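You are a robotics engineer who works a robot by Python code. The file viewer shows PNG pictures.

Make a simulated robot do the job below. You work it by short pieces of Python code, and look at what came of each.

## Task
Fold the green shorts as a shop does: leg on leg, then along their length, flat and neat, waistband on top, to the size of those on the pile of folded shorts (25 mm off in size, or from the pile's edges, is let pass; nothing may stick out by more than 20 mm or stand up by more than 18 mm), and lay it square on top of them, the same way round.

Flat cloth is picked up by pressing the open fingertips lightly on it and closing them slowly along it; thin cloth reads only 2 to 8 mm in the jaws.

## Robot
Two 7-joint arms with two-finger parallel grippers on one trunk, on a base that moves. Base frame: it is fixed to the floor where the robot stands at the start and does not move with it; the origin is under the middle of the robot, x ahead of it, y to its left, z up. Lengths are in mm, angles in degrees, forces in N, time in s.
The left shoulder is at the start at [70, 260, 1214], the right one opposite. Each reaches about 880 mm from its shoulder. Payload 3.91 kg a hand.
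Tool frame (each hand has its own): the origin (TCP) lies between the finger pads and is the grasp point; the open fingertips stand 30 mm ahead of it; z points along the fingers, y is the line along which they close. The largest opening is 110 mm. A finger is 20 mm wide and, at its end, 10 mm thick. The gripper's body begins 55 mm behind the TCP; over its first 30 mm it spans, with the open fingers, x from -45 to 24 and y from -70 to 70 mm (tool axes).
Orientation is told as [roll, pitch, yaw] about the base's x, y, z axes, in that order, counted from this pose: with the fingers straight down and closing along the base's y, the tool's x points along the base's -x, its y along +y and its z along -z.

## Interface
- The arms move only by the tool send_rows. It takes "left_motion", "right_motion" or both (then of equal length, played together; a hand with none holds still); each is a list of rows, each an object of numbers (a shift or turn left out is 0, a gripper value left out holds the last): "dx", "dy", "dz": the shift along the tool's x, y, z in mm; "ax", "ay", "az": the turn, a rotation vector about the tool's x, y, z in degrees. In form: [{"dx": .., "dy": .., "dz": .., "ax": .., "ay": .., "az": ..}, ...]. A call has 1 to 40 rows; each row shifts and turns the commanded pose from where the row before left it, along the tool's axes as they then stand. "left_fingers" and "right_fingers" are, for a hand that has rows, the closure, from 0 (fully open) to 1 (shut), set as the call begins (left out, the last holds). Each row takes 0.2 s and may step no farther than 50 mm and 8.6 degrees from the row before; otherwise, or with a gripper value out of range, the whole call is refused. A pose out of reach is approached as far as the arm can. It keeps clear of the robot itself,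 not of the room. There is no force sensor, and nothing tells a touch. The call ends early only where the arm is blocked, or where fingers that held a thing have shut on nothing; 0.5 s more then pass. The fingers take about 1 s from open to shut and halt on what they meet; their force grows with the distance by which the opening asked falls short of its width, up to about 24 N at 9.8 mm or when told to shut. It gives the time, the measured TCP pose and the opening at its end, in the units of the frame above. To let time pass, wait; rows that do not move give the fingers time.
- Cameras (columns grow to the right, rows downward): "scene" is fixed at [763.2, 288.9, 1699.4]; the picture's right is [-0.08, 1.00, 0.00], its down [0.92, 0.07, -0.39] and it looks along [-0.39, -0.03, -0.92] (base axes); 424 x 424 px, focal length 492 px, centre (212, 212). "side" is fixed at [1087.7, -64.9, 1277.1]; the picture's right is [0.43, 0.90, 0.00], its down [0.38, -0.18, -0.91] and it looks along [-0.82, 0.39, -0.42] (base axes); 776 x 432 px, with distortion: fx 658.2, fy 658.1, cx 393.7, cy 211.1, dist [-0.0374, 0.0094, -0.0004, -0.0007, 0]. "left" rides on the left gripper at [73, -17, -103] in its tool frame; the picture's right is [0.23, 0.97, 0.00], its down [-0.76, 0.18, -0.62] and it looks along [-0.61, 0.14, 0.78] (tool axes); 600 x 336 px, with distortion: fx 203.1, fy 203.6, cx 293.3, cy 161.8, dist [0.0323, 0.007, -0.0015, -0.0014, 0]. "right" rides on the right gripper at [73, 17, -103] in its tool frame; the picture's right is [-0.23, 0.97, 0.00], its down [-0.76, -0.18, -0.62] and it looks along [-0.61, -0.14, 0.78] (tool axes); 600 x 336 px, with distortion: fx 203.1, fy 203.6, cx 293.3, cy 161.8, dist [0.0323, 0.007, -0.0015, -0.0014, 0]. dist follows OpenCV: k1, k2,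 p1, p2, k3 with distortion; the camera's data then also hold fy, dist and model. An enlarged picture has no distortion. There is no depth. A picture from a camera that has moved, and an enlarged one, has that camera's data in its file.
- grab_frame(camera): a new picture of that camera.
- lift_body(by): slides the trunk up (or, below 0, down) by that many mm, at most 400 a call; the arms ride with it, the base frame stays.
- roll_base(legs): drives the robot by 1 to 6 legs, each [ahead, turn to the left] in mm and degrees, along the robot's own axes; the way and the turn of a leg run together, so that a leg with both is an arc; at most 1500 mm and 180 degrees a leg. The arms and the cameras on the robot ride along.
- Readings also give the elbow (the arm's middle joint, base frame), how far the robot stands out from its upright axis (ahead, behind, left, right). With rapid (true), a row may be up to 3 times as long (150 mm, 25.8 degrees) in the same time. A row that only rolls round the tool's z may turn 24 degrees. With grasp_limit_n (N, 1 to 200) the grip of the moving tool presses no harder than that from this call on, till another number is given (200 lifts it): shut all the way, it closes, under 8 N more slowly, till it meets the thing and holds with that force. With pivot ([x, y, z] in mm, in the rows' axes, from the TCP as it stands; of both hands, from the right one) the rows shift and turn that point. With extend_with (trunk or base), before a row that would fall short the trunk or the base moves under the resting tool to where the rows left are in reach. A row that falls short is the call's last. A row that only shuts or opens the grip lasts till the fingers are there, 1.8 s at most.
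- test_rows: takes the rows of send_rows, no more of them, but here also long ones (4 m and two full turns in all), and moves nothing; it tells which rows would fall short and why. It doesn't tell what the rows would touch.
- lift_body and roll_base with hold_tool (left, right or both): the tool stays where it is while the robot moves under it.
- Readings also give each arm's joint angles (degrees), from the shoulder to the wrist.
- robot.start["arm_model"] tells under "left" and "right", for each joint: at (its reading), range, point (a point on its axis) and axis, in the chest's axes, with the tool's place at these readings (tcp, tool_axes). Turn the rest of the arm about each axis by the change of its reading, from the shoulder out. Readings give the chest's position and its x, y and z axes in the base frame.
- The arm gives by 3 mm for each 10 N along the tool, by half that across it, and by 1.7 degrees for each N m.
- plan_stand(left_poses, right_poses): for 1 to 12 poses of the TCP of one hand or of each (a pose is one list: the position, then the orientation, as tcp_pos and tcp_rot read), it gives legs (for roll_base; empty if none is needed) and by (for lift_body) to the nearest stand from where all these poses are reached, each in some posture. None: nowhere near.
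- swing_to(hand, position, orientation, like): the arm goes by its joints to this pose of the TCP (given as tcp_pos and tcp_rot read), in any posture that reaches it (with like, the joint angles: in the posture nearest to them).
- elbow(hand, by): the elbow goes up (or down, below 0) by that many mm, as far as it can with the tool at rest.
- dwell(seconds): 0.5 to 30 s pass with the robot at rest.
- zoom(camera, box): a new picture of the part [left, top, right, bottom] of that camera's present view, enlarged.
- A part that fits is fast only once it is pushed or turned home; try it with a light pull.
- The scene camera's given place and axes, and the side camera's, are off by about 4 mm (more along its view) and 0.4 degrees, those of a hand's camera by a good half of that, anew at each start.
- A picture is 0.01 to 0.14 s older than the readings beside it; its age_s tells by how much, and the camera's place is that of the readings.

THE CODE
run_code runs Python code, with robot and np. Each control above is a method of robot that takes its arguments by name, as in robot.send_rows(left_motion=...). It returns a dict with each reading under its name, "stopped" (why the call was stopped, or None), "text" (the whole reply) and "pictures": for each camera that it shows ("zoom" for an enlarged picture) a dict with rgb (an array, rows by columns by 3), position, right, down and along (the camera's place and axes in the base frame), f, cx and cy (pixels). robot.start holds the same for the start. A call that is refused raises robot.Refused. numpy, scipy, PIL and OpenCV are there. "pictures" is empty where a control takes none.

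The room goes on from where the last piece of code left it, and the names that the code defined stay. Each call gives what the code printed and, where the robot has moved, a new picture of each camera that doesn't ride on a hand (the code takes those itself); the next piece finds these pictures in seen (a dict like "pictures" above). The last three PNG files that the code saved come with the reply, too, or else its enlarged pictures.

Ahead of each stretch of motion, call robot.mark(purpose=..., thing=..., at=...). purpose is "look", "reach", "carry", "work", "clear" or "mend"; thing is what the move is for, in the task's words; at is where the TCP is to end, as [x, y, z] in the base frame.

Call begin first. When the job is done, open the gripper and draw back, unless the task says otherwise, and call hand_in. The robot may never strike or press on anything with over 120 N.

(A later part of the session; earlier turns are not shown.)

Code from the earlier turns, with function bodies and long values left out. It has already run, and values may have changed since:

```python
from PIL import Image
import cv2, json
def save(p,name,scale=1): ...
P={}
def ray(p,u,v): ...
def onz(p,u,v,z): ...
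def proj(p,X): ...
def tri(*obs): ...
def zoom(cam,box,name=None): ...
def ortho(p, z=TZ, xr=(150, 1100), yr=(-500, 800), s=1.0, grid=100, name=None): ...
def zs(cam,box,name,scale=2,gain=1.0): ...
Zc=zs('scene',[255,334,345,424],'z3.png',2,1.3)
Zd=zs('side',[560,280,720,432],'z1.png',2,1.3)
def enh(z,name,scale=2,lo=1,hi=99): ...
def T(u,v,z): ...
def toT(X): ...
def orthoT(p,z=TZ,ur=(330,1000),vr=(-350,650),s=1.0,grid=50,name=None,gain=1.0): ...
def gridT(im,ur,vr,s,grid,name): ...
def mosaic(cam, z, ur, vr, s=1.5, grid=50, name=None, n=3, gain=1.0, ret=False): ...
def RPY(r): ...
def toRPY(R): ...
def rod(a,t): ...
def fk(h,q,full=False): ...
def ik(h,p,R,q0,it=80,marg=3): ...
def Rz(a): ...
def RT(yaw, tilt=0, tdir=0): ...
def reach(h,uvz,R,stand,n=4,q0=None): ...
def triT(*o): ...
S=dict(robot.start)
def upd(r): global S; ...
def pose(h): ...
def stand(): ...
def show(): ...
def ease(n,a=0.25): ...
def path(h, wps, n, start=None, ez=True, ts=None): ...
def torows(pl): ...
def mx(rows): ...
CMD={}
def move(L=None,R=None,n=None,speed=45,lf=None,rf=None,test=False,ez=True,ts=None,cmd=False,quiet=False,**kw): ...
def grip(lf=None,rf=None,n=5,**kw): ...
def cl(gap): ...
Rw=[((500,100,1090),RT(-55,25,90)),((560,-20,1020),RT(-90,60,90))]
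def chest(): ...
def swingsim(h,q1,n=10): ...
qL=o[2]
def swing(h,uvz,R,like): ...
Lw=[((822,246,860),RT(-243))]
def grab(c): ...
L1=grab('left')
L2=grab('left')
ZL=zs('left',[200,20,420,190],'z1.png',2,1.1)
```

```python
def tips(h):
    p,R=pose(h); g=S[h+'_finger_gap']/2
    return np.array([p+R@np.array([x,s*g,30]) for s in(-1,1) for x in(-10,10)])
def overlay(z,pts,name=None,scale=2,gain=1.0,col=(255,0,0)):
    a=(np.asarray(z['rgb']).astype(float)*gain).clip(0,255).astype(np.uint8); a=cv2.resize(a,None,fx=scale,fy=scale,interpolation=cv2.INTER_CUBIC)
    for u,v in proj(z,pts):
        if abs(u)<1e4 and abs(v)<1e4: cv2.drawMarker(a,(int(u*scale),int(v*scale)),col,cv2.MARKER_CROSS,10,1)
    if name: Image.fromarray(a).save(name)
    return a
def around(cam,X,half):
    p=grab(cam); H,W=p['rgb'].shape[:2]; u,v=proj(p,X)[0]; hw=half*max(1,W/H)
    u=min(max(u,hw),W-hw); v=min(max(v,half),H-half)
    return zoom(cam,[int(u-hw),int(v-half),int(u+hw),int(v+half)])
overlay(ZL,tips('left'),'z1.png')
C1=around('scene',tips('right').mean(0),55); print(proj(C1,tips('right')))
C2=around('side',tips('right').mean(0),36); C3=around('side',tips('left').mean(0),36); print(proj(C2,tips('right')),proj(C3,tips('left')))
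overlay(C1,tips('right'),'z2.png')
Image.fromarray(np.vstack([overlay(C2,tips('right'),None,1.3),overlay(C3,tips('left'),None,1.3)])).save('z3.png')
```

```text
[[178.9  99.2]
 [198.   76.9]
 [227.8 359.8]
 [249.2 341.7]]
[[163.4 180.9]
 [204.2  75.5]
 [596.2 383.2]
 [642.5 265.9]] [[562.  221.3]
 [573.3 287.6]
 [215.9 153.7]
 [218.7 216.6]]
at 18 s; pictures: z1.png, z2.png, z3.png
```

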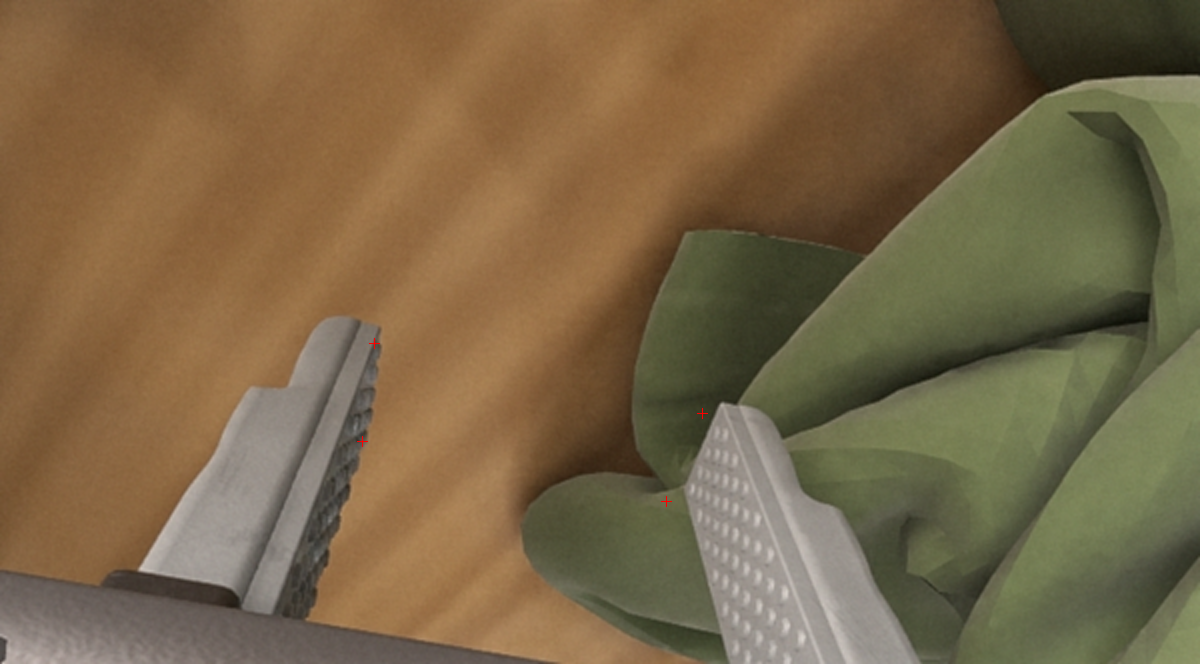

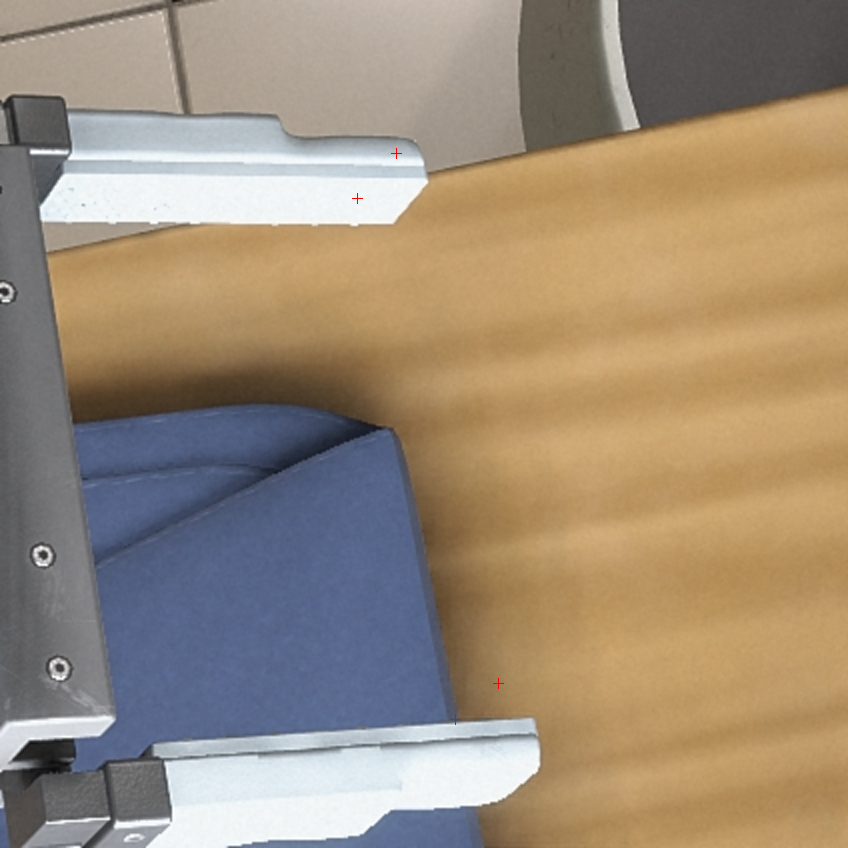

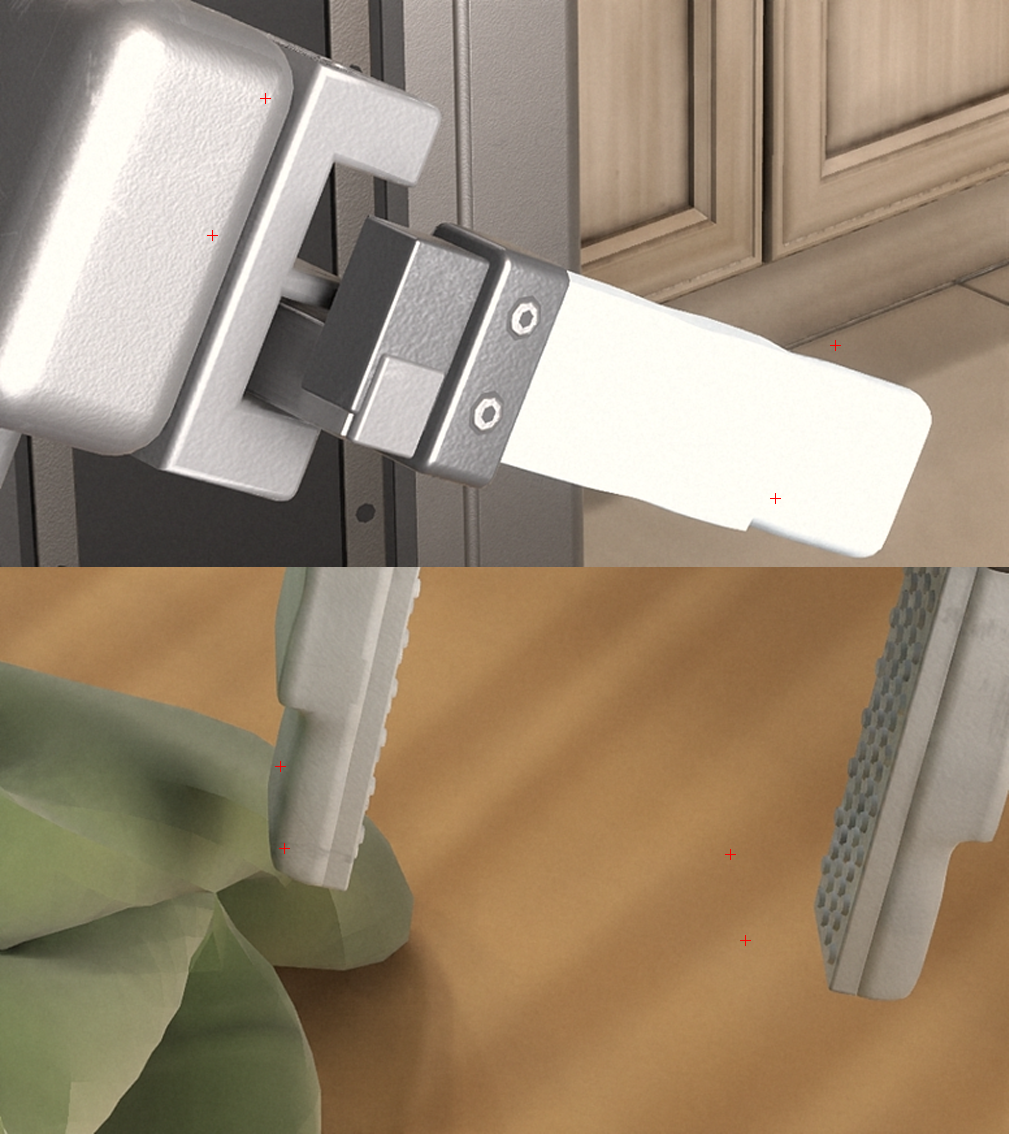

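```python
RW=RT(-239)
robot.mark(purpose='reach',thing='waistband corner of the green shorts',at=list(T(806,233,780)))
move([((824,243,812),RW),((812,236,801),RW),((805,232,794),RW),((805,232,779),RW)],n=11)
L3=grab('left'); zs('left',[200,20,420,190],'z1.png',2,1.2); zs('side',[600,320,776,432],'z2.png',1.5,1.2)
```

```text
rows 11
t 21.0 stopped None stand [ 134.9  288.5  -17.6 1214.1]
left T [807.1 232.3 793.2] z [  -2.   -2. -100.] x [ 52. -85.   1.] gap 59.0 q [82.5, -1.8, -128.5, 35.2, -58.9, 26.5, -83.9] elb [ 626.  368. 1145.]
right T [ 558.   -20.4 1020.8] z [ -0.  86. -50.] x [-0. 50. 86.] gap 110.0 q [83.9, 47.6, -88.1, 97.1, -49.0, 44.2, -133.6] elb [ 308. -310. 1186.]
OFF left [ 2.1  0.3 14.2]
at 21 s; pictures: scene, side, z1.png, z2.png
```

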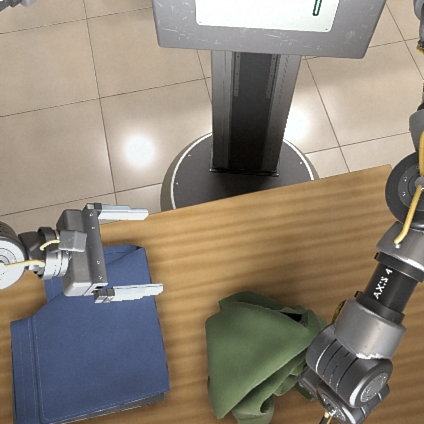

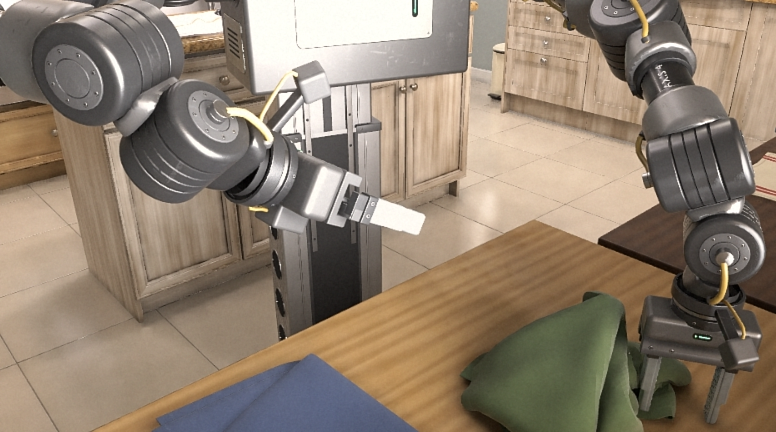

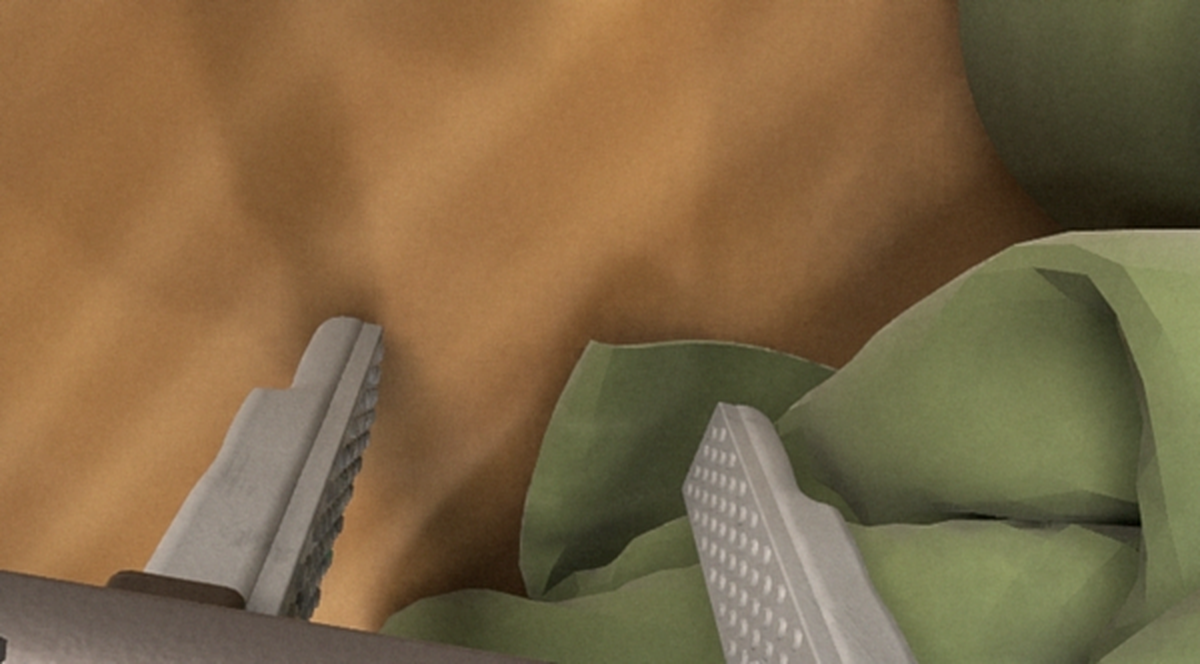

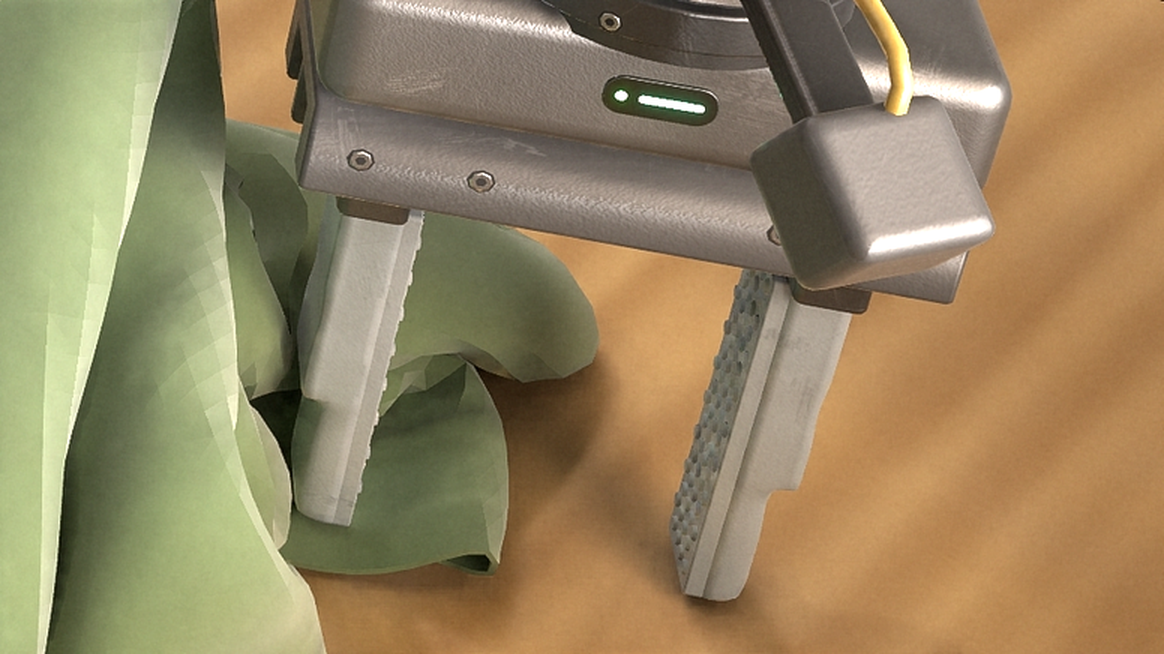

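```python
r=upd(robot.send_rows(left_motion=[{'dz':-5.5},{'dz':-5.5}])); show()
zs('side',[600,320,776,432],'z2.png',1.5,1.2);
```

```text
t 22.0 stopped None stand [ 134.8  288.5  -17.6 1213.5]
left T [805.8 231.2 794.3] z [  -1.   -1. -100.] x [ 52. -86.   0.] gap 59.6 q [83.2, -1.1, -127.3, 37.8, -59.4, 24.4, -83.2] elb [ 628.  371. 1150.]
right T [ 559.6  -20.8 1020.4] z [ -0.  87. -50.] x [-0. 50. 87.] gap 110.0 q [84.0, 47.6, -88.0, 97.1, -49.0, 44.3, -133.5] elb [ 308. -310. 1186.]
at 22 s; pictures: scene, side, z2.png
```

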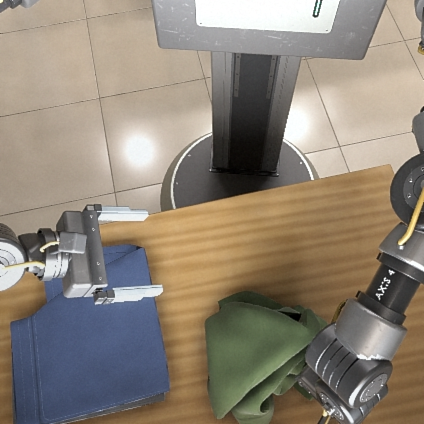

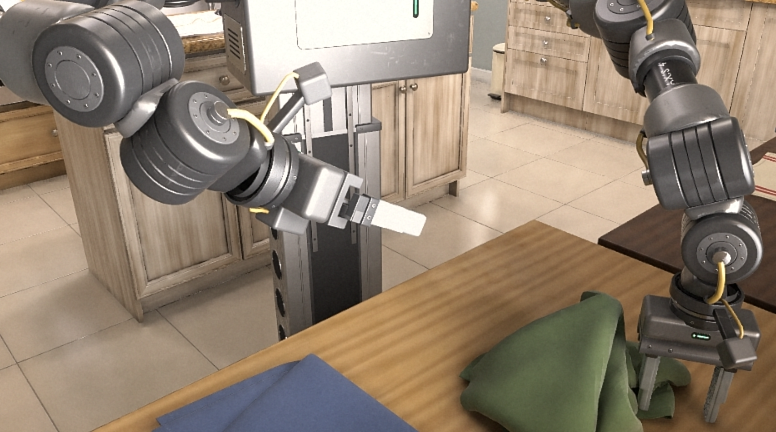

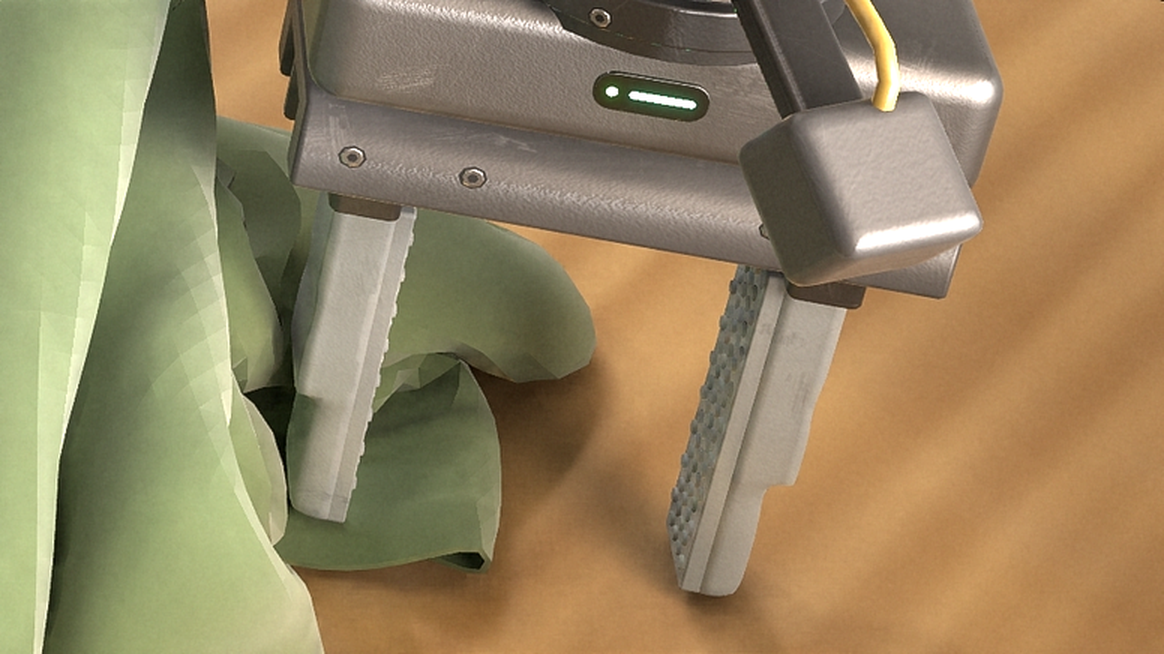

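```python
CMD['left']=(T(805,232,790),RW)
for g in (42,24,0):
    r=grip(lf=cl(g),n=2); print(S['time'],S['left_finger_gap'],toT(S['left_tcp_pos']),r['stopped'])
zs('left',[200,20,420,190],'z1.png',2,1.2); zs('side',[600,320,776,432],'z2.png',1.5,1.2);
```

```text
22.9 42.8 [803.6 229.9 794.3] None
23.9 24.5 [804.  230.5 794.2] None
29.4 5.8 [804.2 230.  794.2] None
at 29 s; pictures: scene, side, z1.png, z2.png
```

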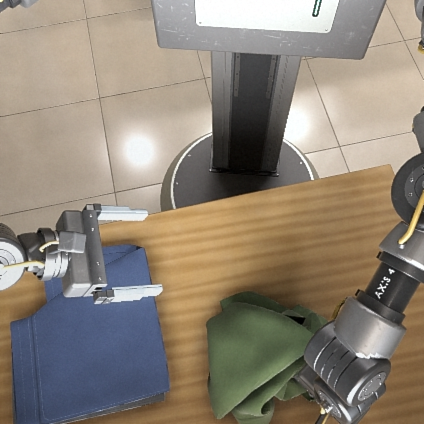

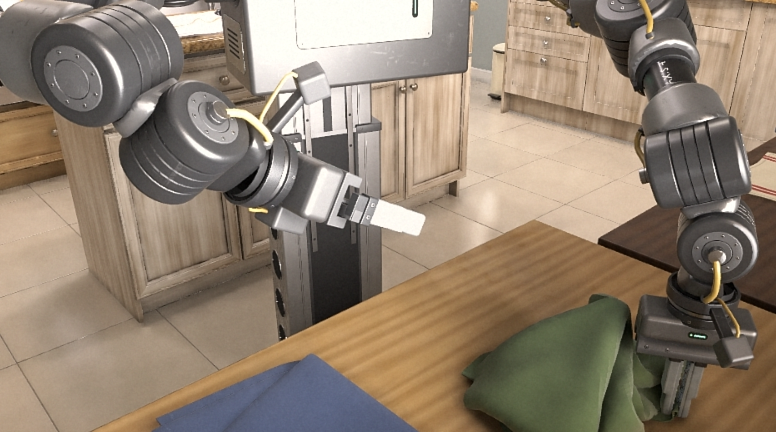

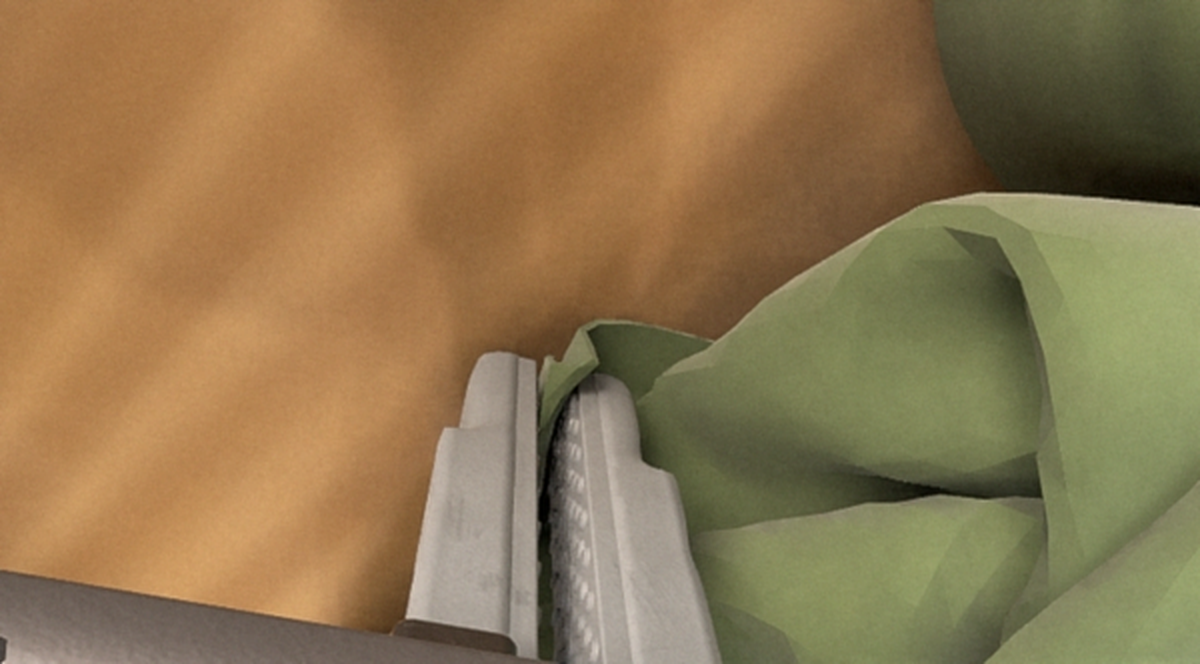

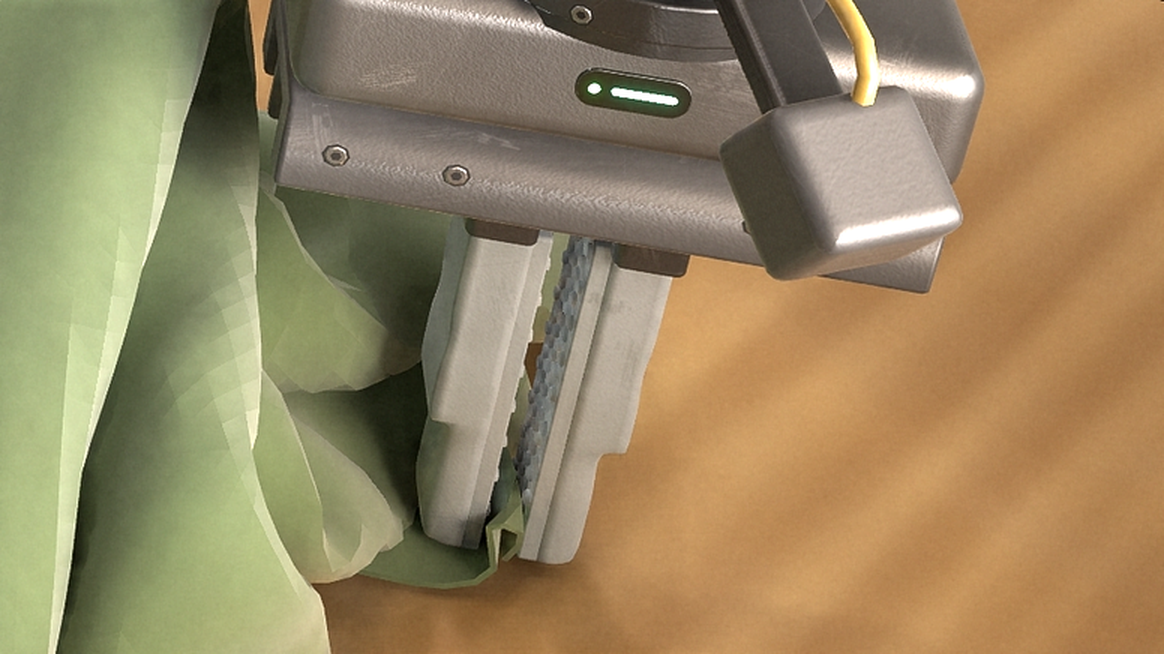

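```python
TZ=760.
st=stand()
for cz in (1214,1300,1400):
    s2=st[:3]+(cz,)
    for tilt in (0,30,50,70):
        print(cz,tilt,reach('left',(680,350,1430),RT(-90,tilt,-10),s2,q0=[120,10,-110,90,-70,10,80]))
```

```text
1214 0 (38, None, array([ 161.,    7., -144.,   72.,  -81.,   72.,   58.]), array([214., 286., 350.]))
1214 30 (0, 3, array([ 163.,   18., -123.,   86.,  -81.,   40.,   75.]), array([193., 351., 347.]))
1214 50 (0, 3, array([ 162.,   26., -110.,  105.,  -81.,   15.,   91.]), array([190., 401., 331.]))
1214 70 (0, 3, array([ 162.,   28., -109.,  122.,  -81.,   -7.,  106.]), array([187., 413., 327.]))
1300 0 (0, 3, array([ 156.,    7., -144.,   78.,  -78.,   70.,   62.]), array([249., 290., 334.]))
1300 30 (0, 3, array([ 154.,   26., -112.,  104.,  -81.,   27.,   90.]), array([234., 402., 311.]))
1300 50 (0, 3, array([ 154.,   30., -107.,  121.,  -81.,    6.,  105.]), array([228., 421., 306.]))
1300 70 (0, 3, array([ 157.,   26., -114.,  136.,  -81.,  -17.,  123.]), array([217., 398., 322.]))
1400 0 (0, 6, array([ 144.,   22., -123.,   95.,  -78.,   48.,   81.]), array([297., 375., 281.]))
1400 30 (0, 6, array([ 144.,   30., -109.,  120.,  -78.,   15.,  104.]), array([280., 427., 269.]))
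1400 50 (0, 6, array([ 146.,   28., -112.,  135.,  -78.,   -7.,  120.]), array([271., 413., 283.]))
1400 70 (22, None, array([ 149.,   17., -122.,  141.,  -81.,  -27.,  139.]), array([277., 344., 307.]))
at 29 s; pictures: none, as the robot has not moved
```

```python
Lw=[((803,234,860),RW),((780,270,1000),RT(-195,8,-10)),((740,320,1130),RT(-140,22,-10)),((700,350,1220),RT(-90,35,-10))]
move(Lw,None,test=True,cmd=True);
Lw2=[((803,234,860),RW),((790,270,1050),RT(-195,15,-10)),((760,320,1270),RT(-140,45,-10)),((720,350,1420),RT(-90,70,-10))]
move(Lw2,None,test=True,cmd=True);
```

```text
24 [29.6  8.2] every row is in reach
25 [34.9  8.4] every row is in reach
at 29 s; pictures: scene, side
```

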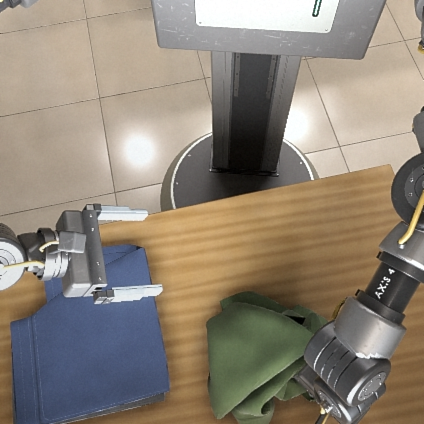

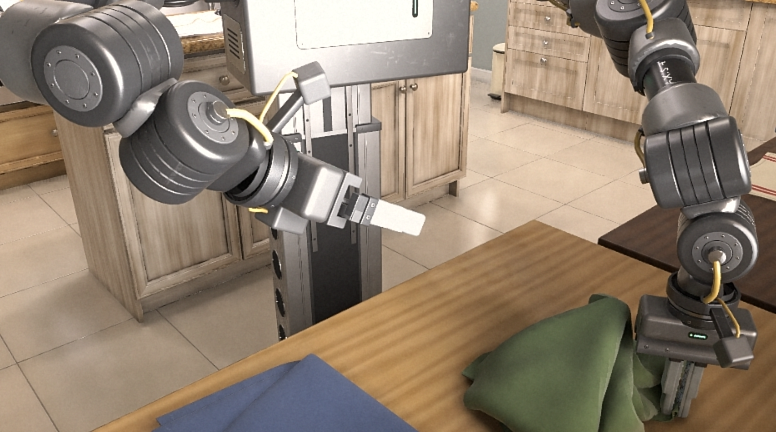

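```python
Lw2=[((803,234,860),RW),((785,270,1050),RT(-200,15,-10)),((750,320,1270),RT(-145,40,-10)),((715,350,1420),RT(-90,62,-10))]
move(Lw2,None,test=True,cmd=True,n=28)
robot.mark(purpose='work',thing='green shorts: lift to let them hang open',at=list(T(715,350,1420)))
move(Lw2,None,cmd=True,n=28)
save(grab('left'),'l1.png',2); save(grab('right'),'r1.png',2)
```

```text
28 [34.3  7.4] every row is in reach
rows 28
t 35.5 stopped None stand [ 134.8  288.5  -17.6 1213.8]
left T [ 715.7  352.  1419.5] z [ 87. -15. -47.] x [  8.  98. -16.] gap 3.1 q [160.1, 28.4, -113.4, 112.7, -76.4, -1.4, 97.0] elb [ 453.  624. 1536.]
right T [ 560.   -20.6 1020. ] z [ -0.  87. -50.] x [-0. 50. 87.] gap 110.0 q [83.9, 47.6, -88.0, 97.3, -49.0, 44.2, -133.4] elb [ 308. -310. 1186.]
OFF left [ 0.7  2.  -0.5]
at 36 s; pictures: scene, side, l1.png, r1.png
```

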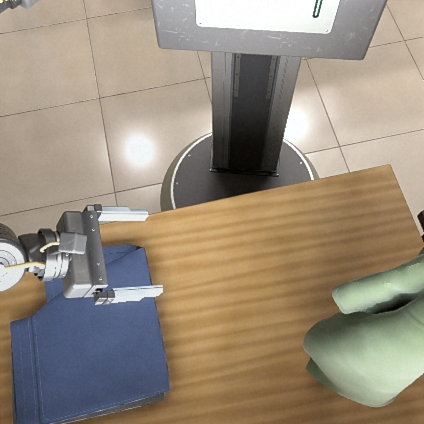

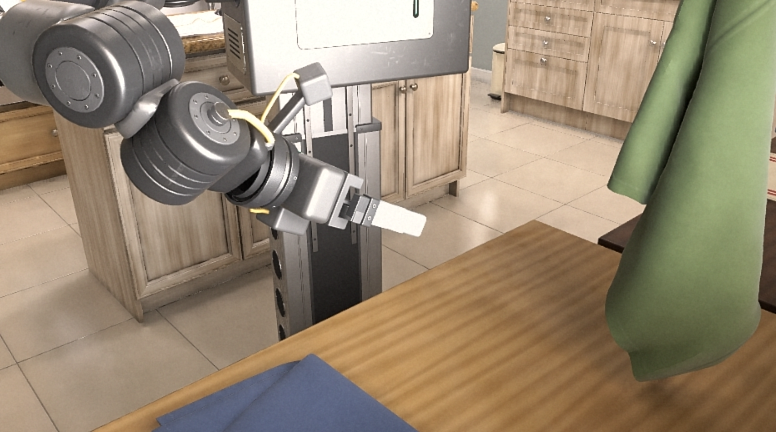

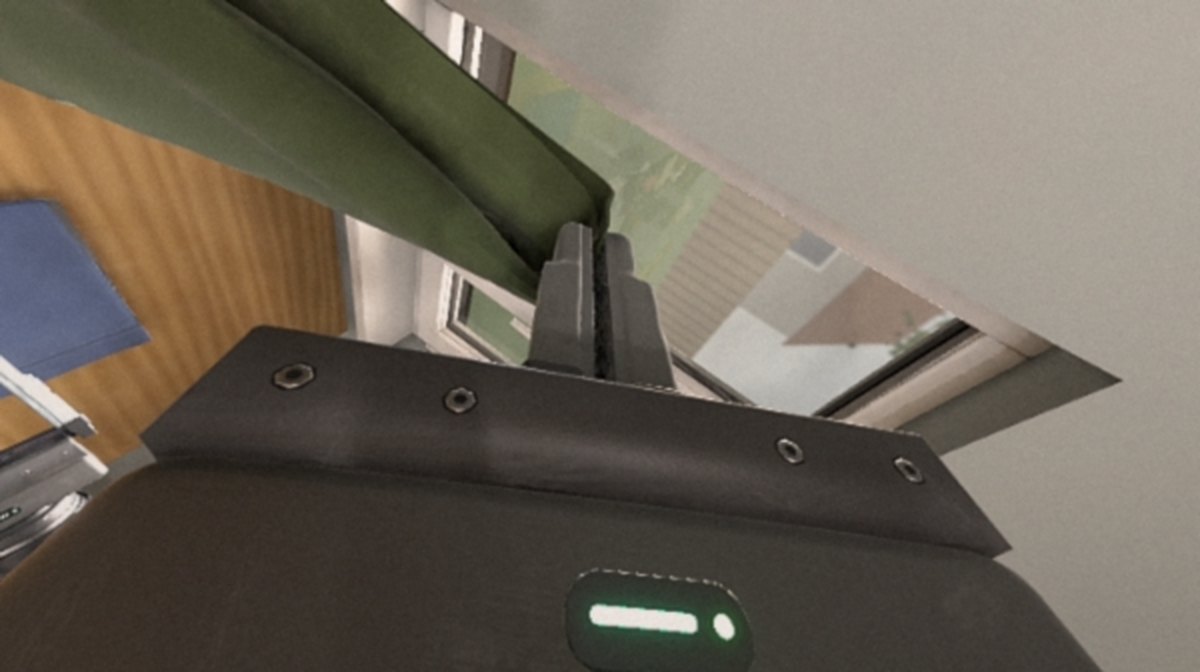

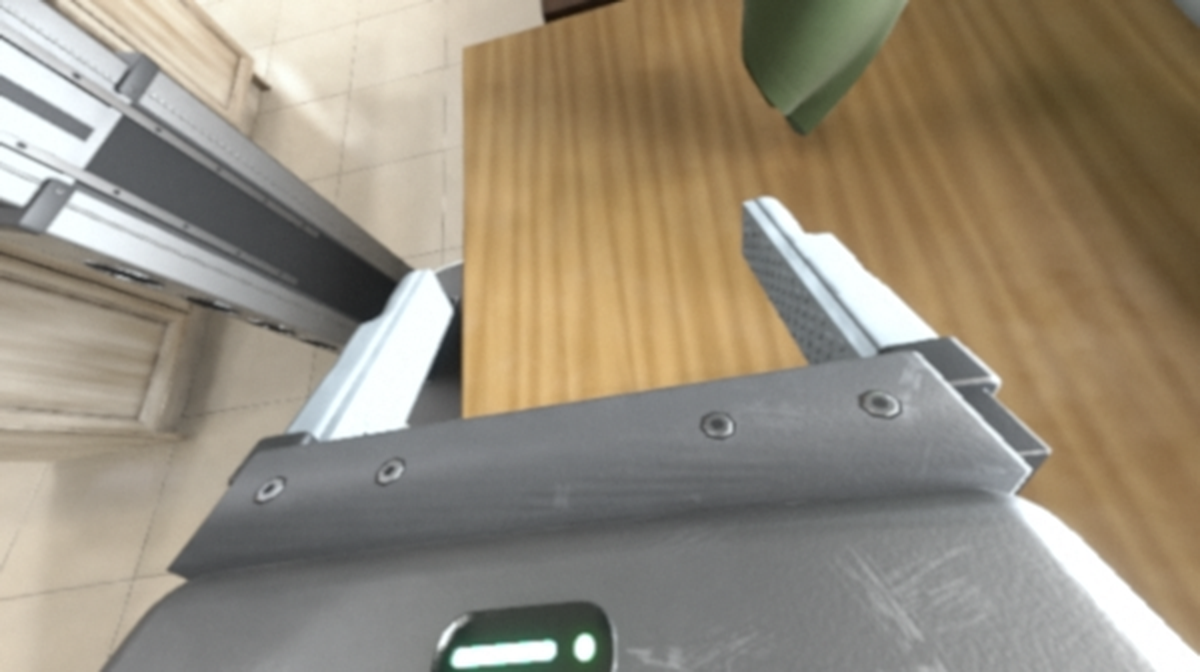

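```python
A1=zs('side',[520,0,776,400],'z1.png',1.6,1.2); A2=zs('scene',[280,250,424,424],'z2.png',2,1.1); A3=zs('left',[230,70,350,160],'z3.png',1.6,2)
print(A1['rgb'].shape,A2['rgb'].shape)
```

```text
(436, 776, 3) (424, 424, 3)
at 38 s; pictures: z1.png, z2.png, z3.png
```

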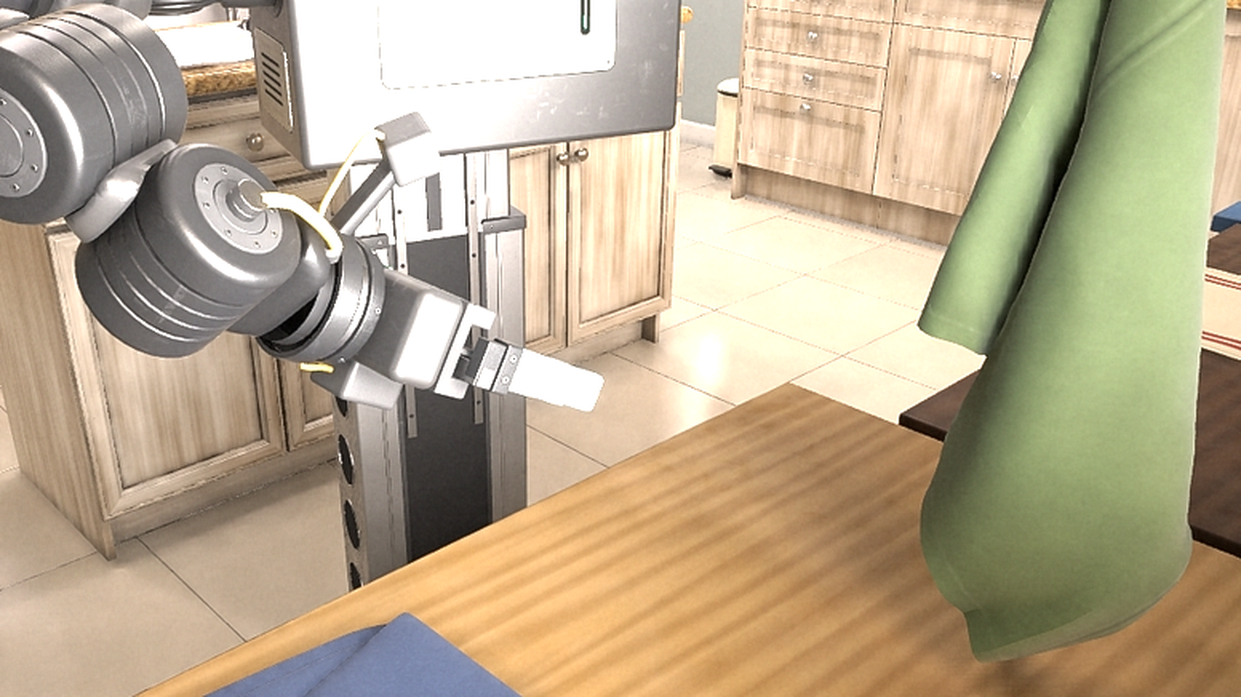

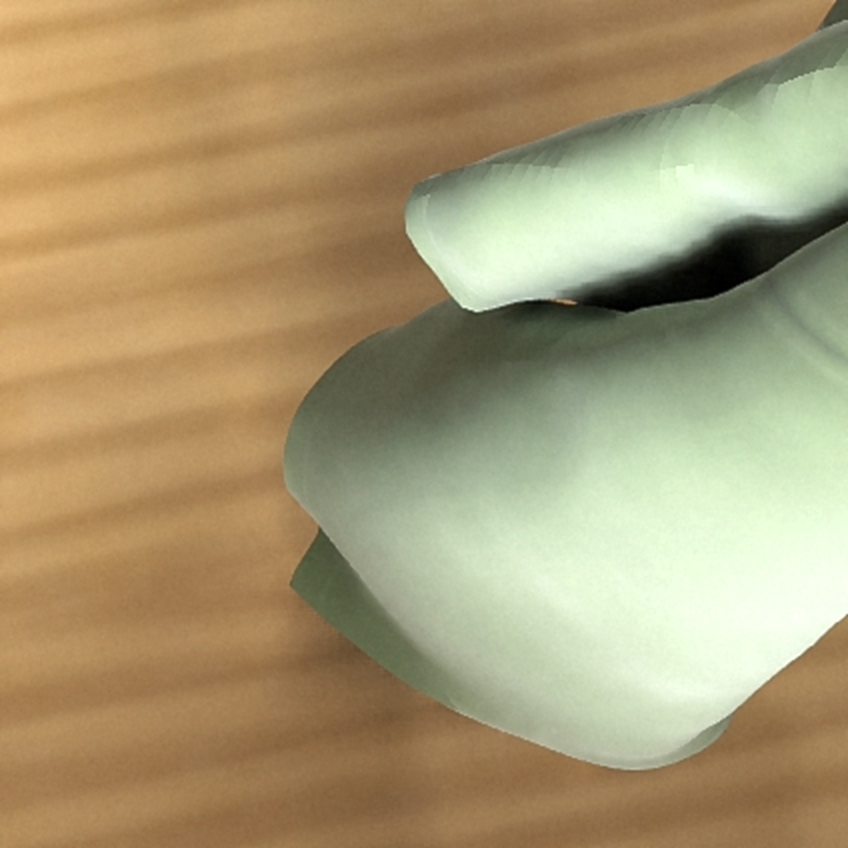

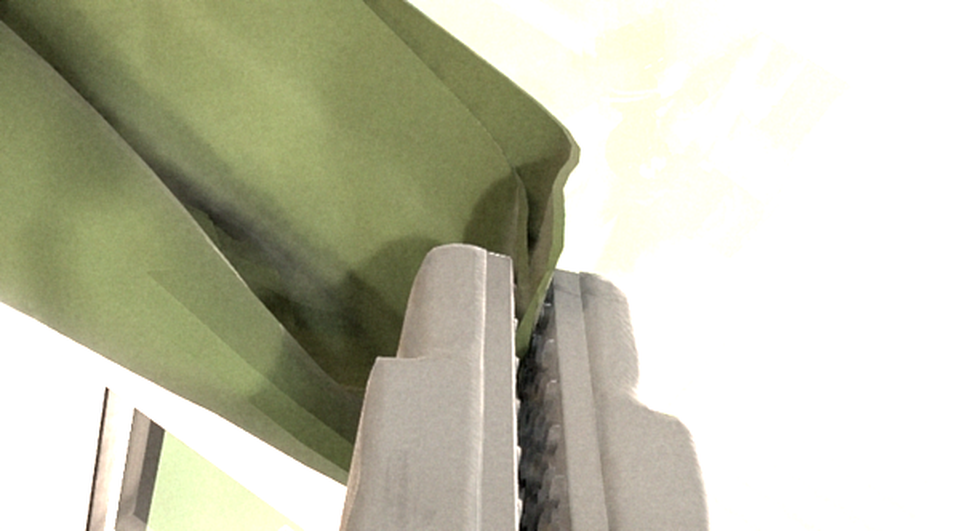

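```python
B1=zs('side',[560,90,740,230],'z1.png',1.7,1.2); B2=zs('scene',[320,255,400,335],'z2.png',2,1.0)
print(triT((A1,920/1.6,325/1.6),(A2,410/2,205/2)),triT((A1,985/1.6,355/1.6),(A2,475/2,310/2)),triT((A1,978/1.6,659/1.6),(A2,291/2,583/2)))
save(grab('right'),'r1.png',2)
```

```text
(array([682.1, 259. , 987.4]), [0.5, 0.5]) (array([718.2, 273.5, 973.8]), [3.3, 3.3]) (array([769.7, 235.3, 777.2]), [1.3, 1.3])
at 38 s; pictures: z1.png, z2.png, r1.png
```

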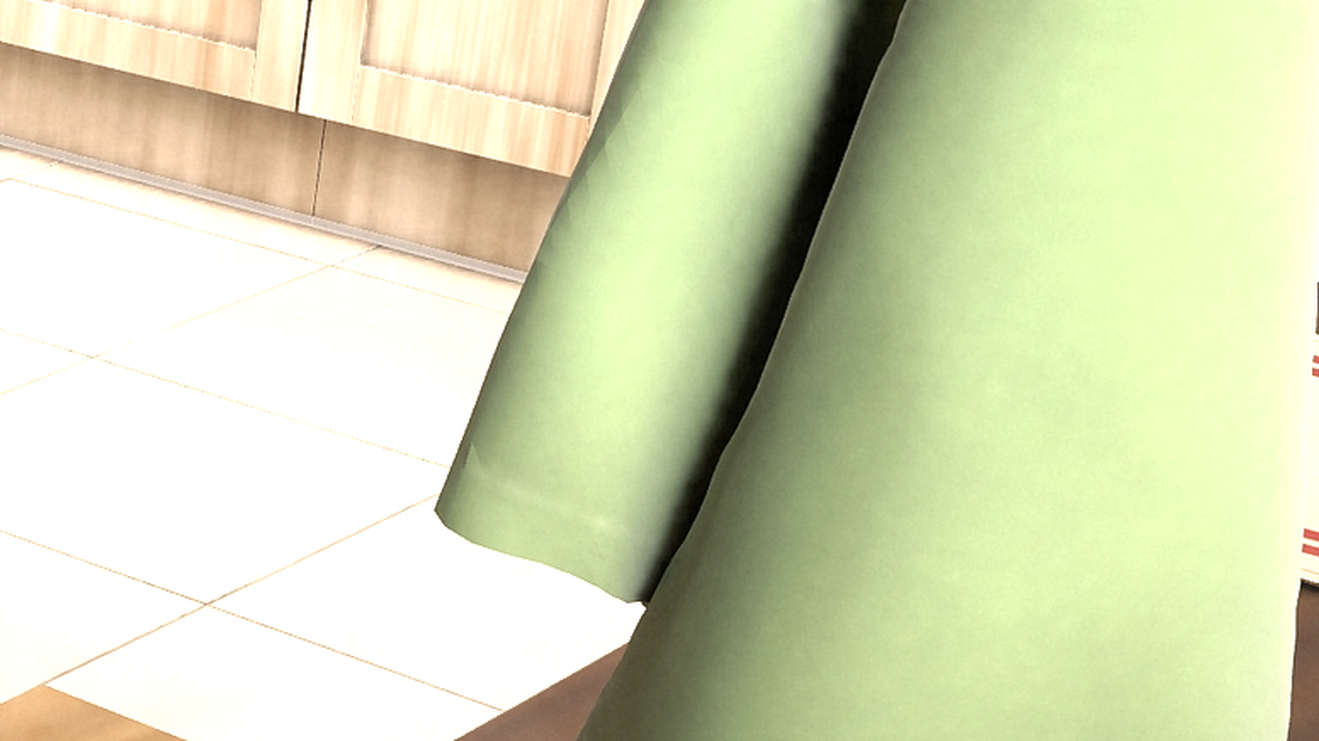

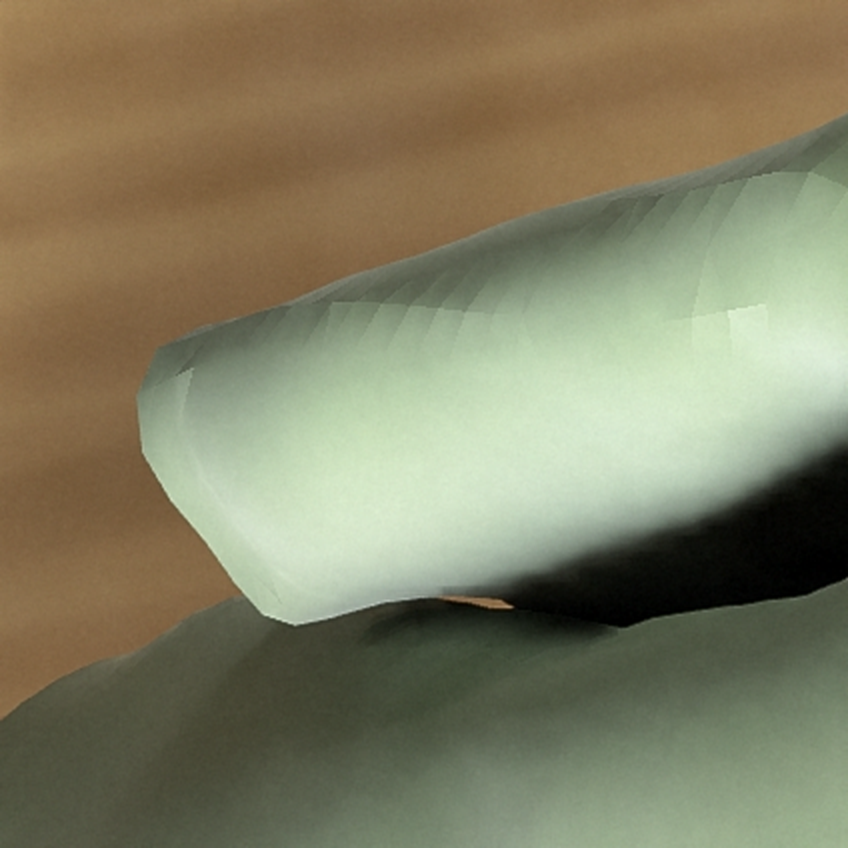

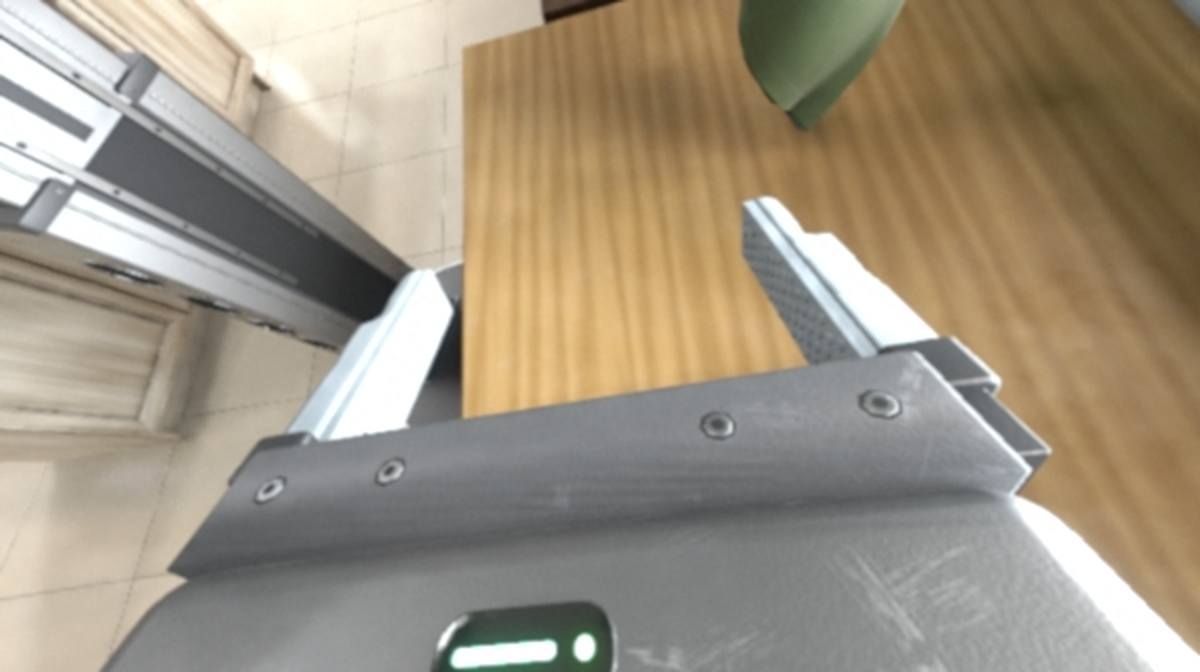

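```python
def RD(az,tilt): return RT(az-180,tilt,az)
Rw=[((530,110,1020),RD(65,78)),((545,235,1020),RD(35,92))]
move(None,Rw,test=True)
```

```text
9 [37.1  8.4] every row is in reach
at 38 s; pictures: scene, side
```

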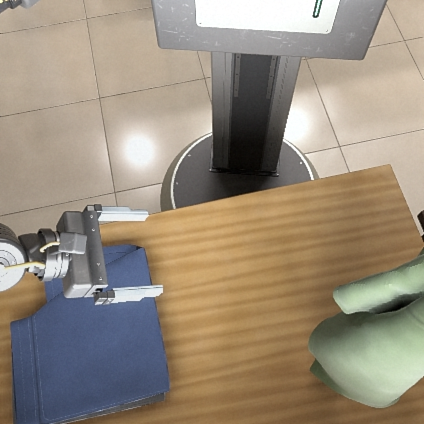

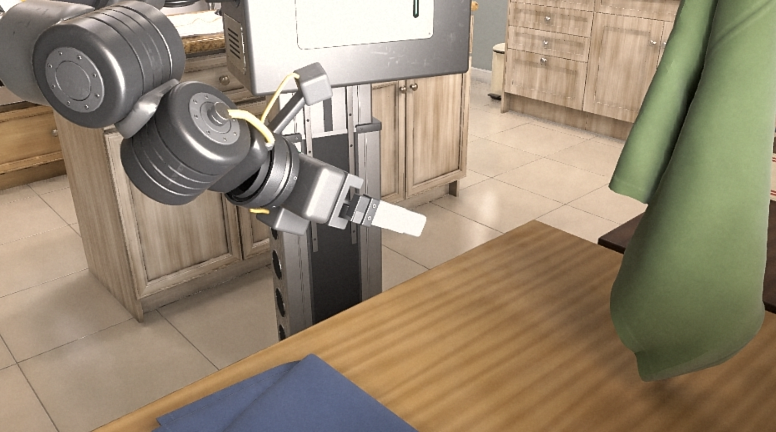

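```python
robot.mark(purpose='reach',thing='hem corner of the green shorts',at=list(T(690,300,1000)))
move(None,Rw,n=11,rf=cl(70))
R1=grab('right'); save(R1,'r1.png',2); ZR=zs('right',[150,0,450,200],'z1.png',2,1.2)
```

```text
rows 11
t 40.5 stopped None stand [ 134.8  288.5  -17.6 1214. ]
left T [ 715.7  351.7 1419.6] z [ 87. -15. -47.] x [  8.  98. -16.] gap 3.1 q [160.1, 28.4, -113.4, 112.7, -76.4, -1.3, 96.9] elb [ 453.  624. 1536.]
right T [ 546.8  235.2 1020. ] z [82. 57.  3.] x [ -3.  -2. 100.] gap 70.0 q [25.9, 18.6, -72.2, 130.4, 20.4, -36.6, -161.6] elb [ 256. -119.  887.]
at 41 s; pictures: scene, side, r1.png, z1.png
```

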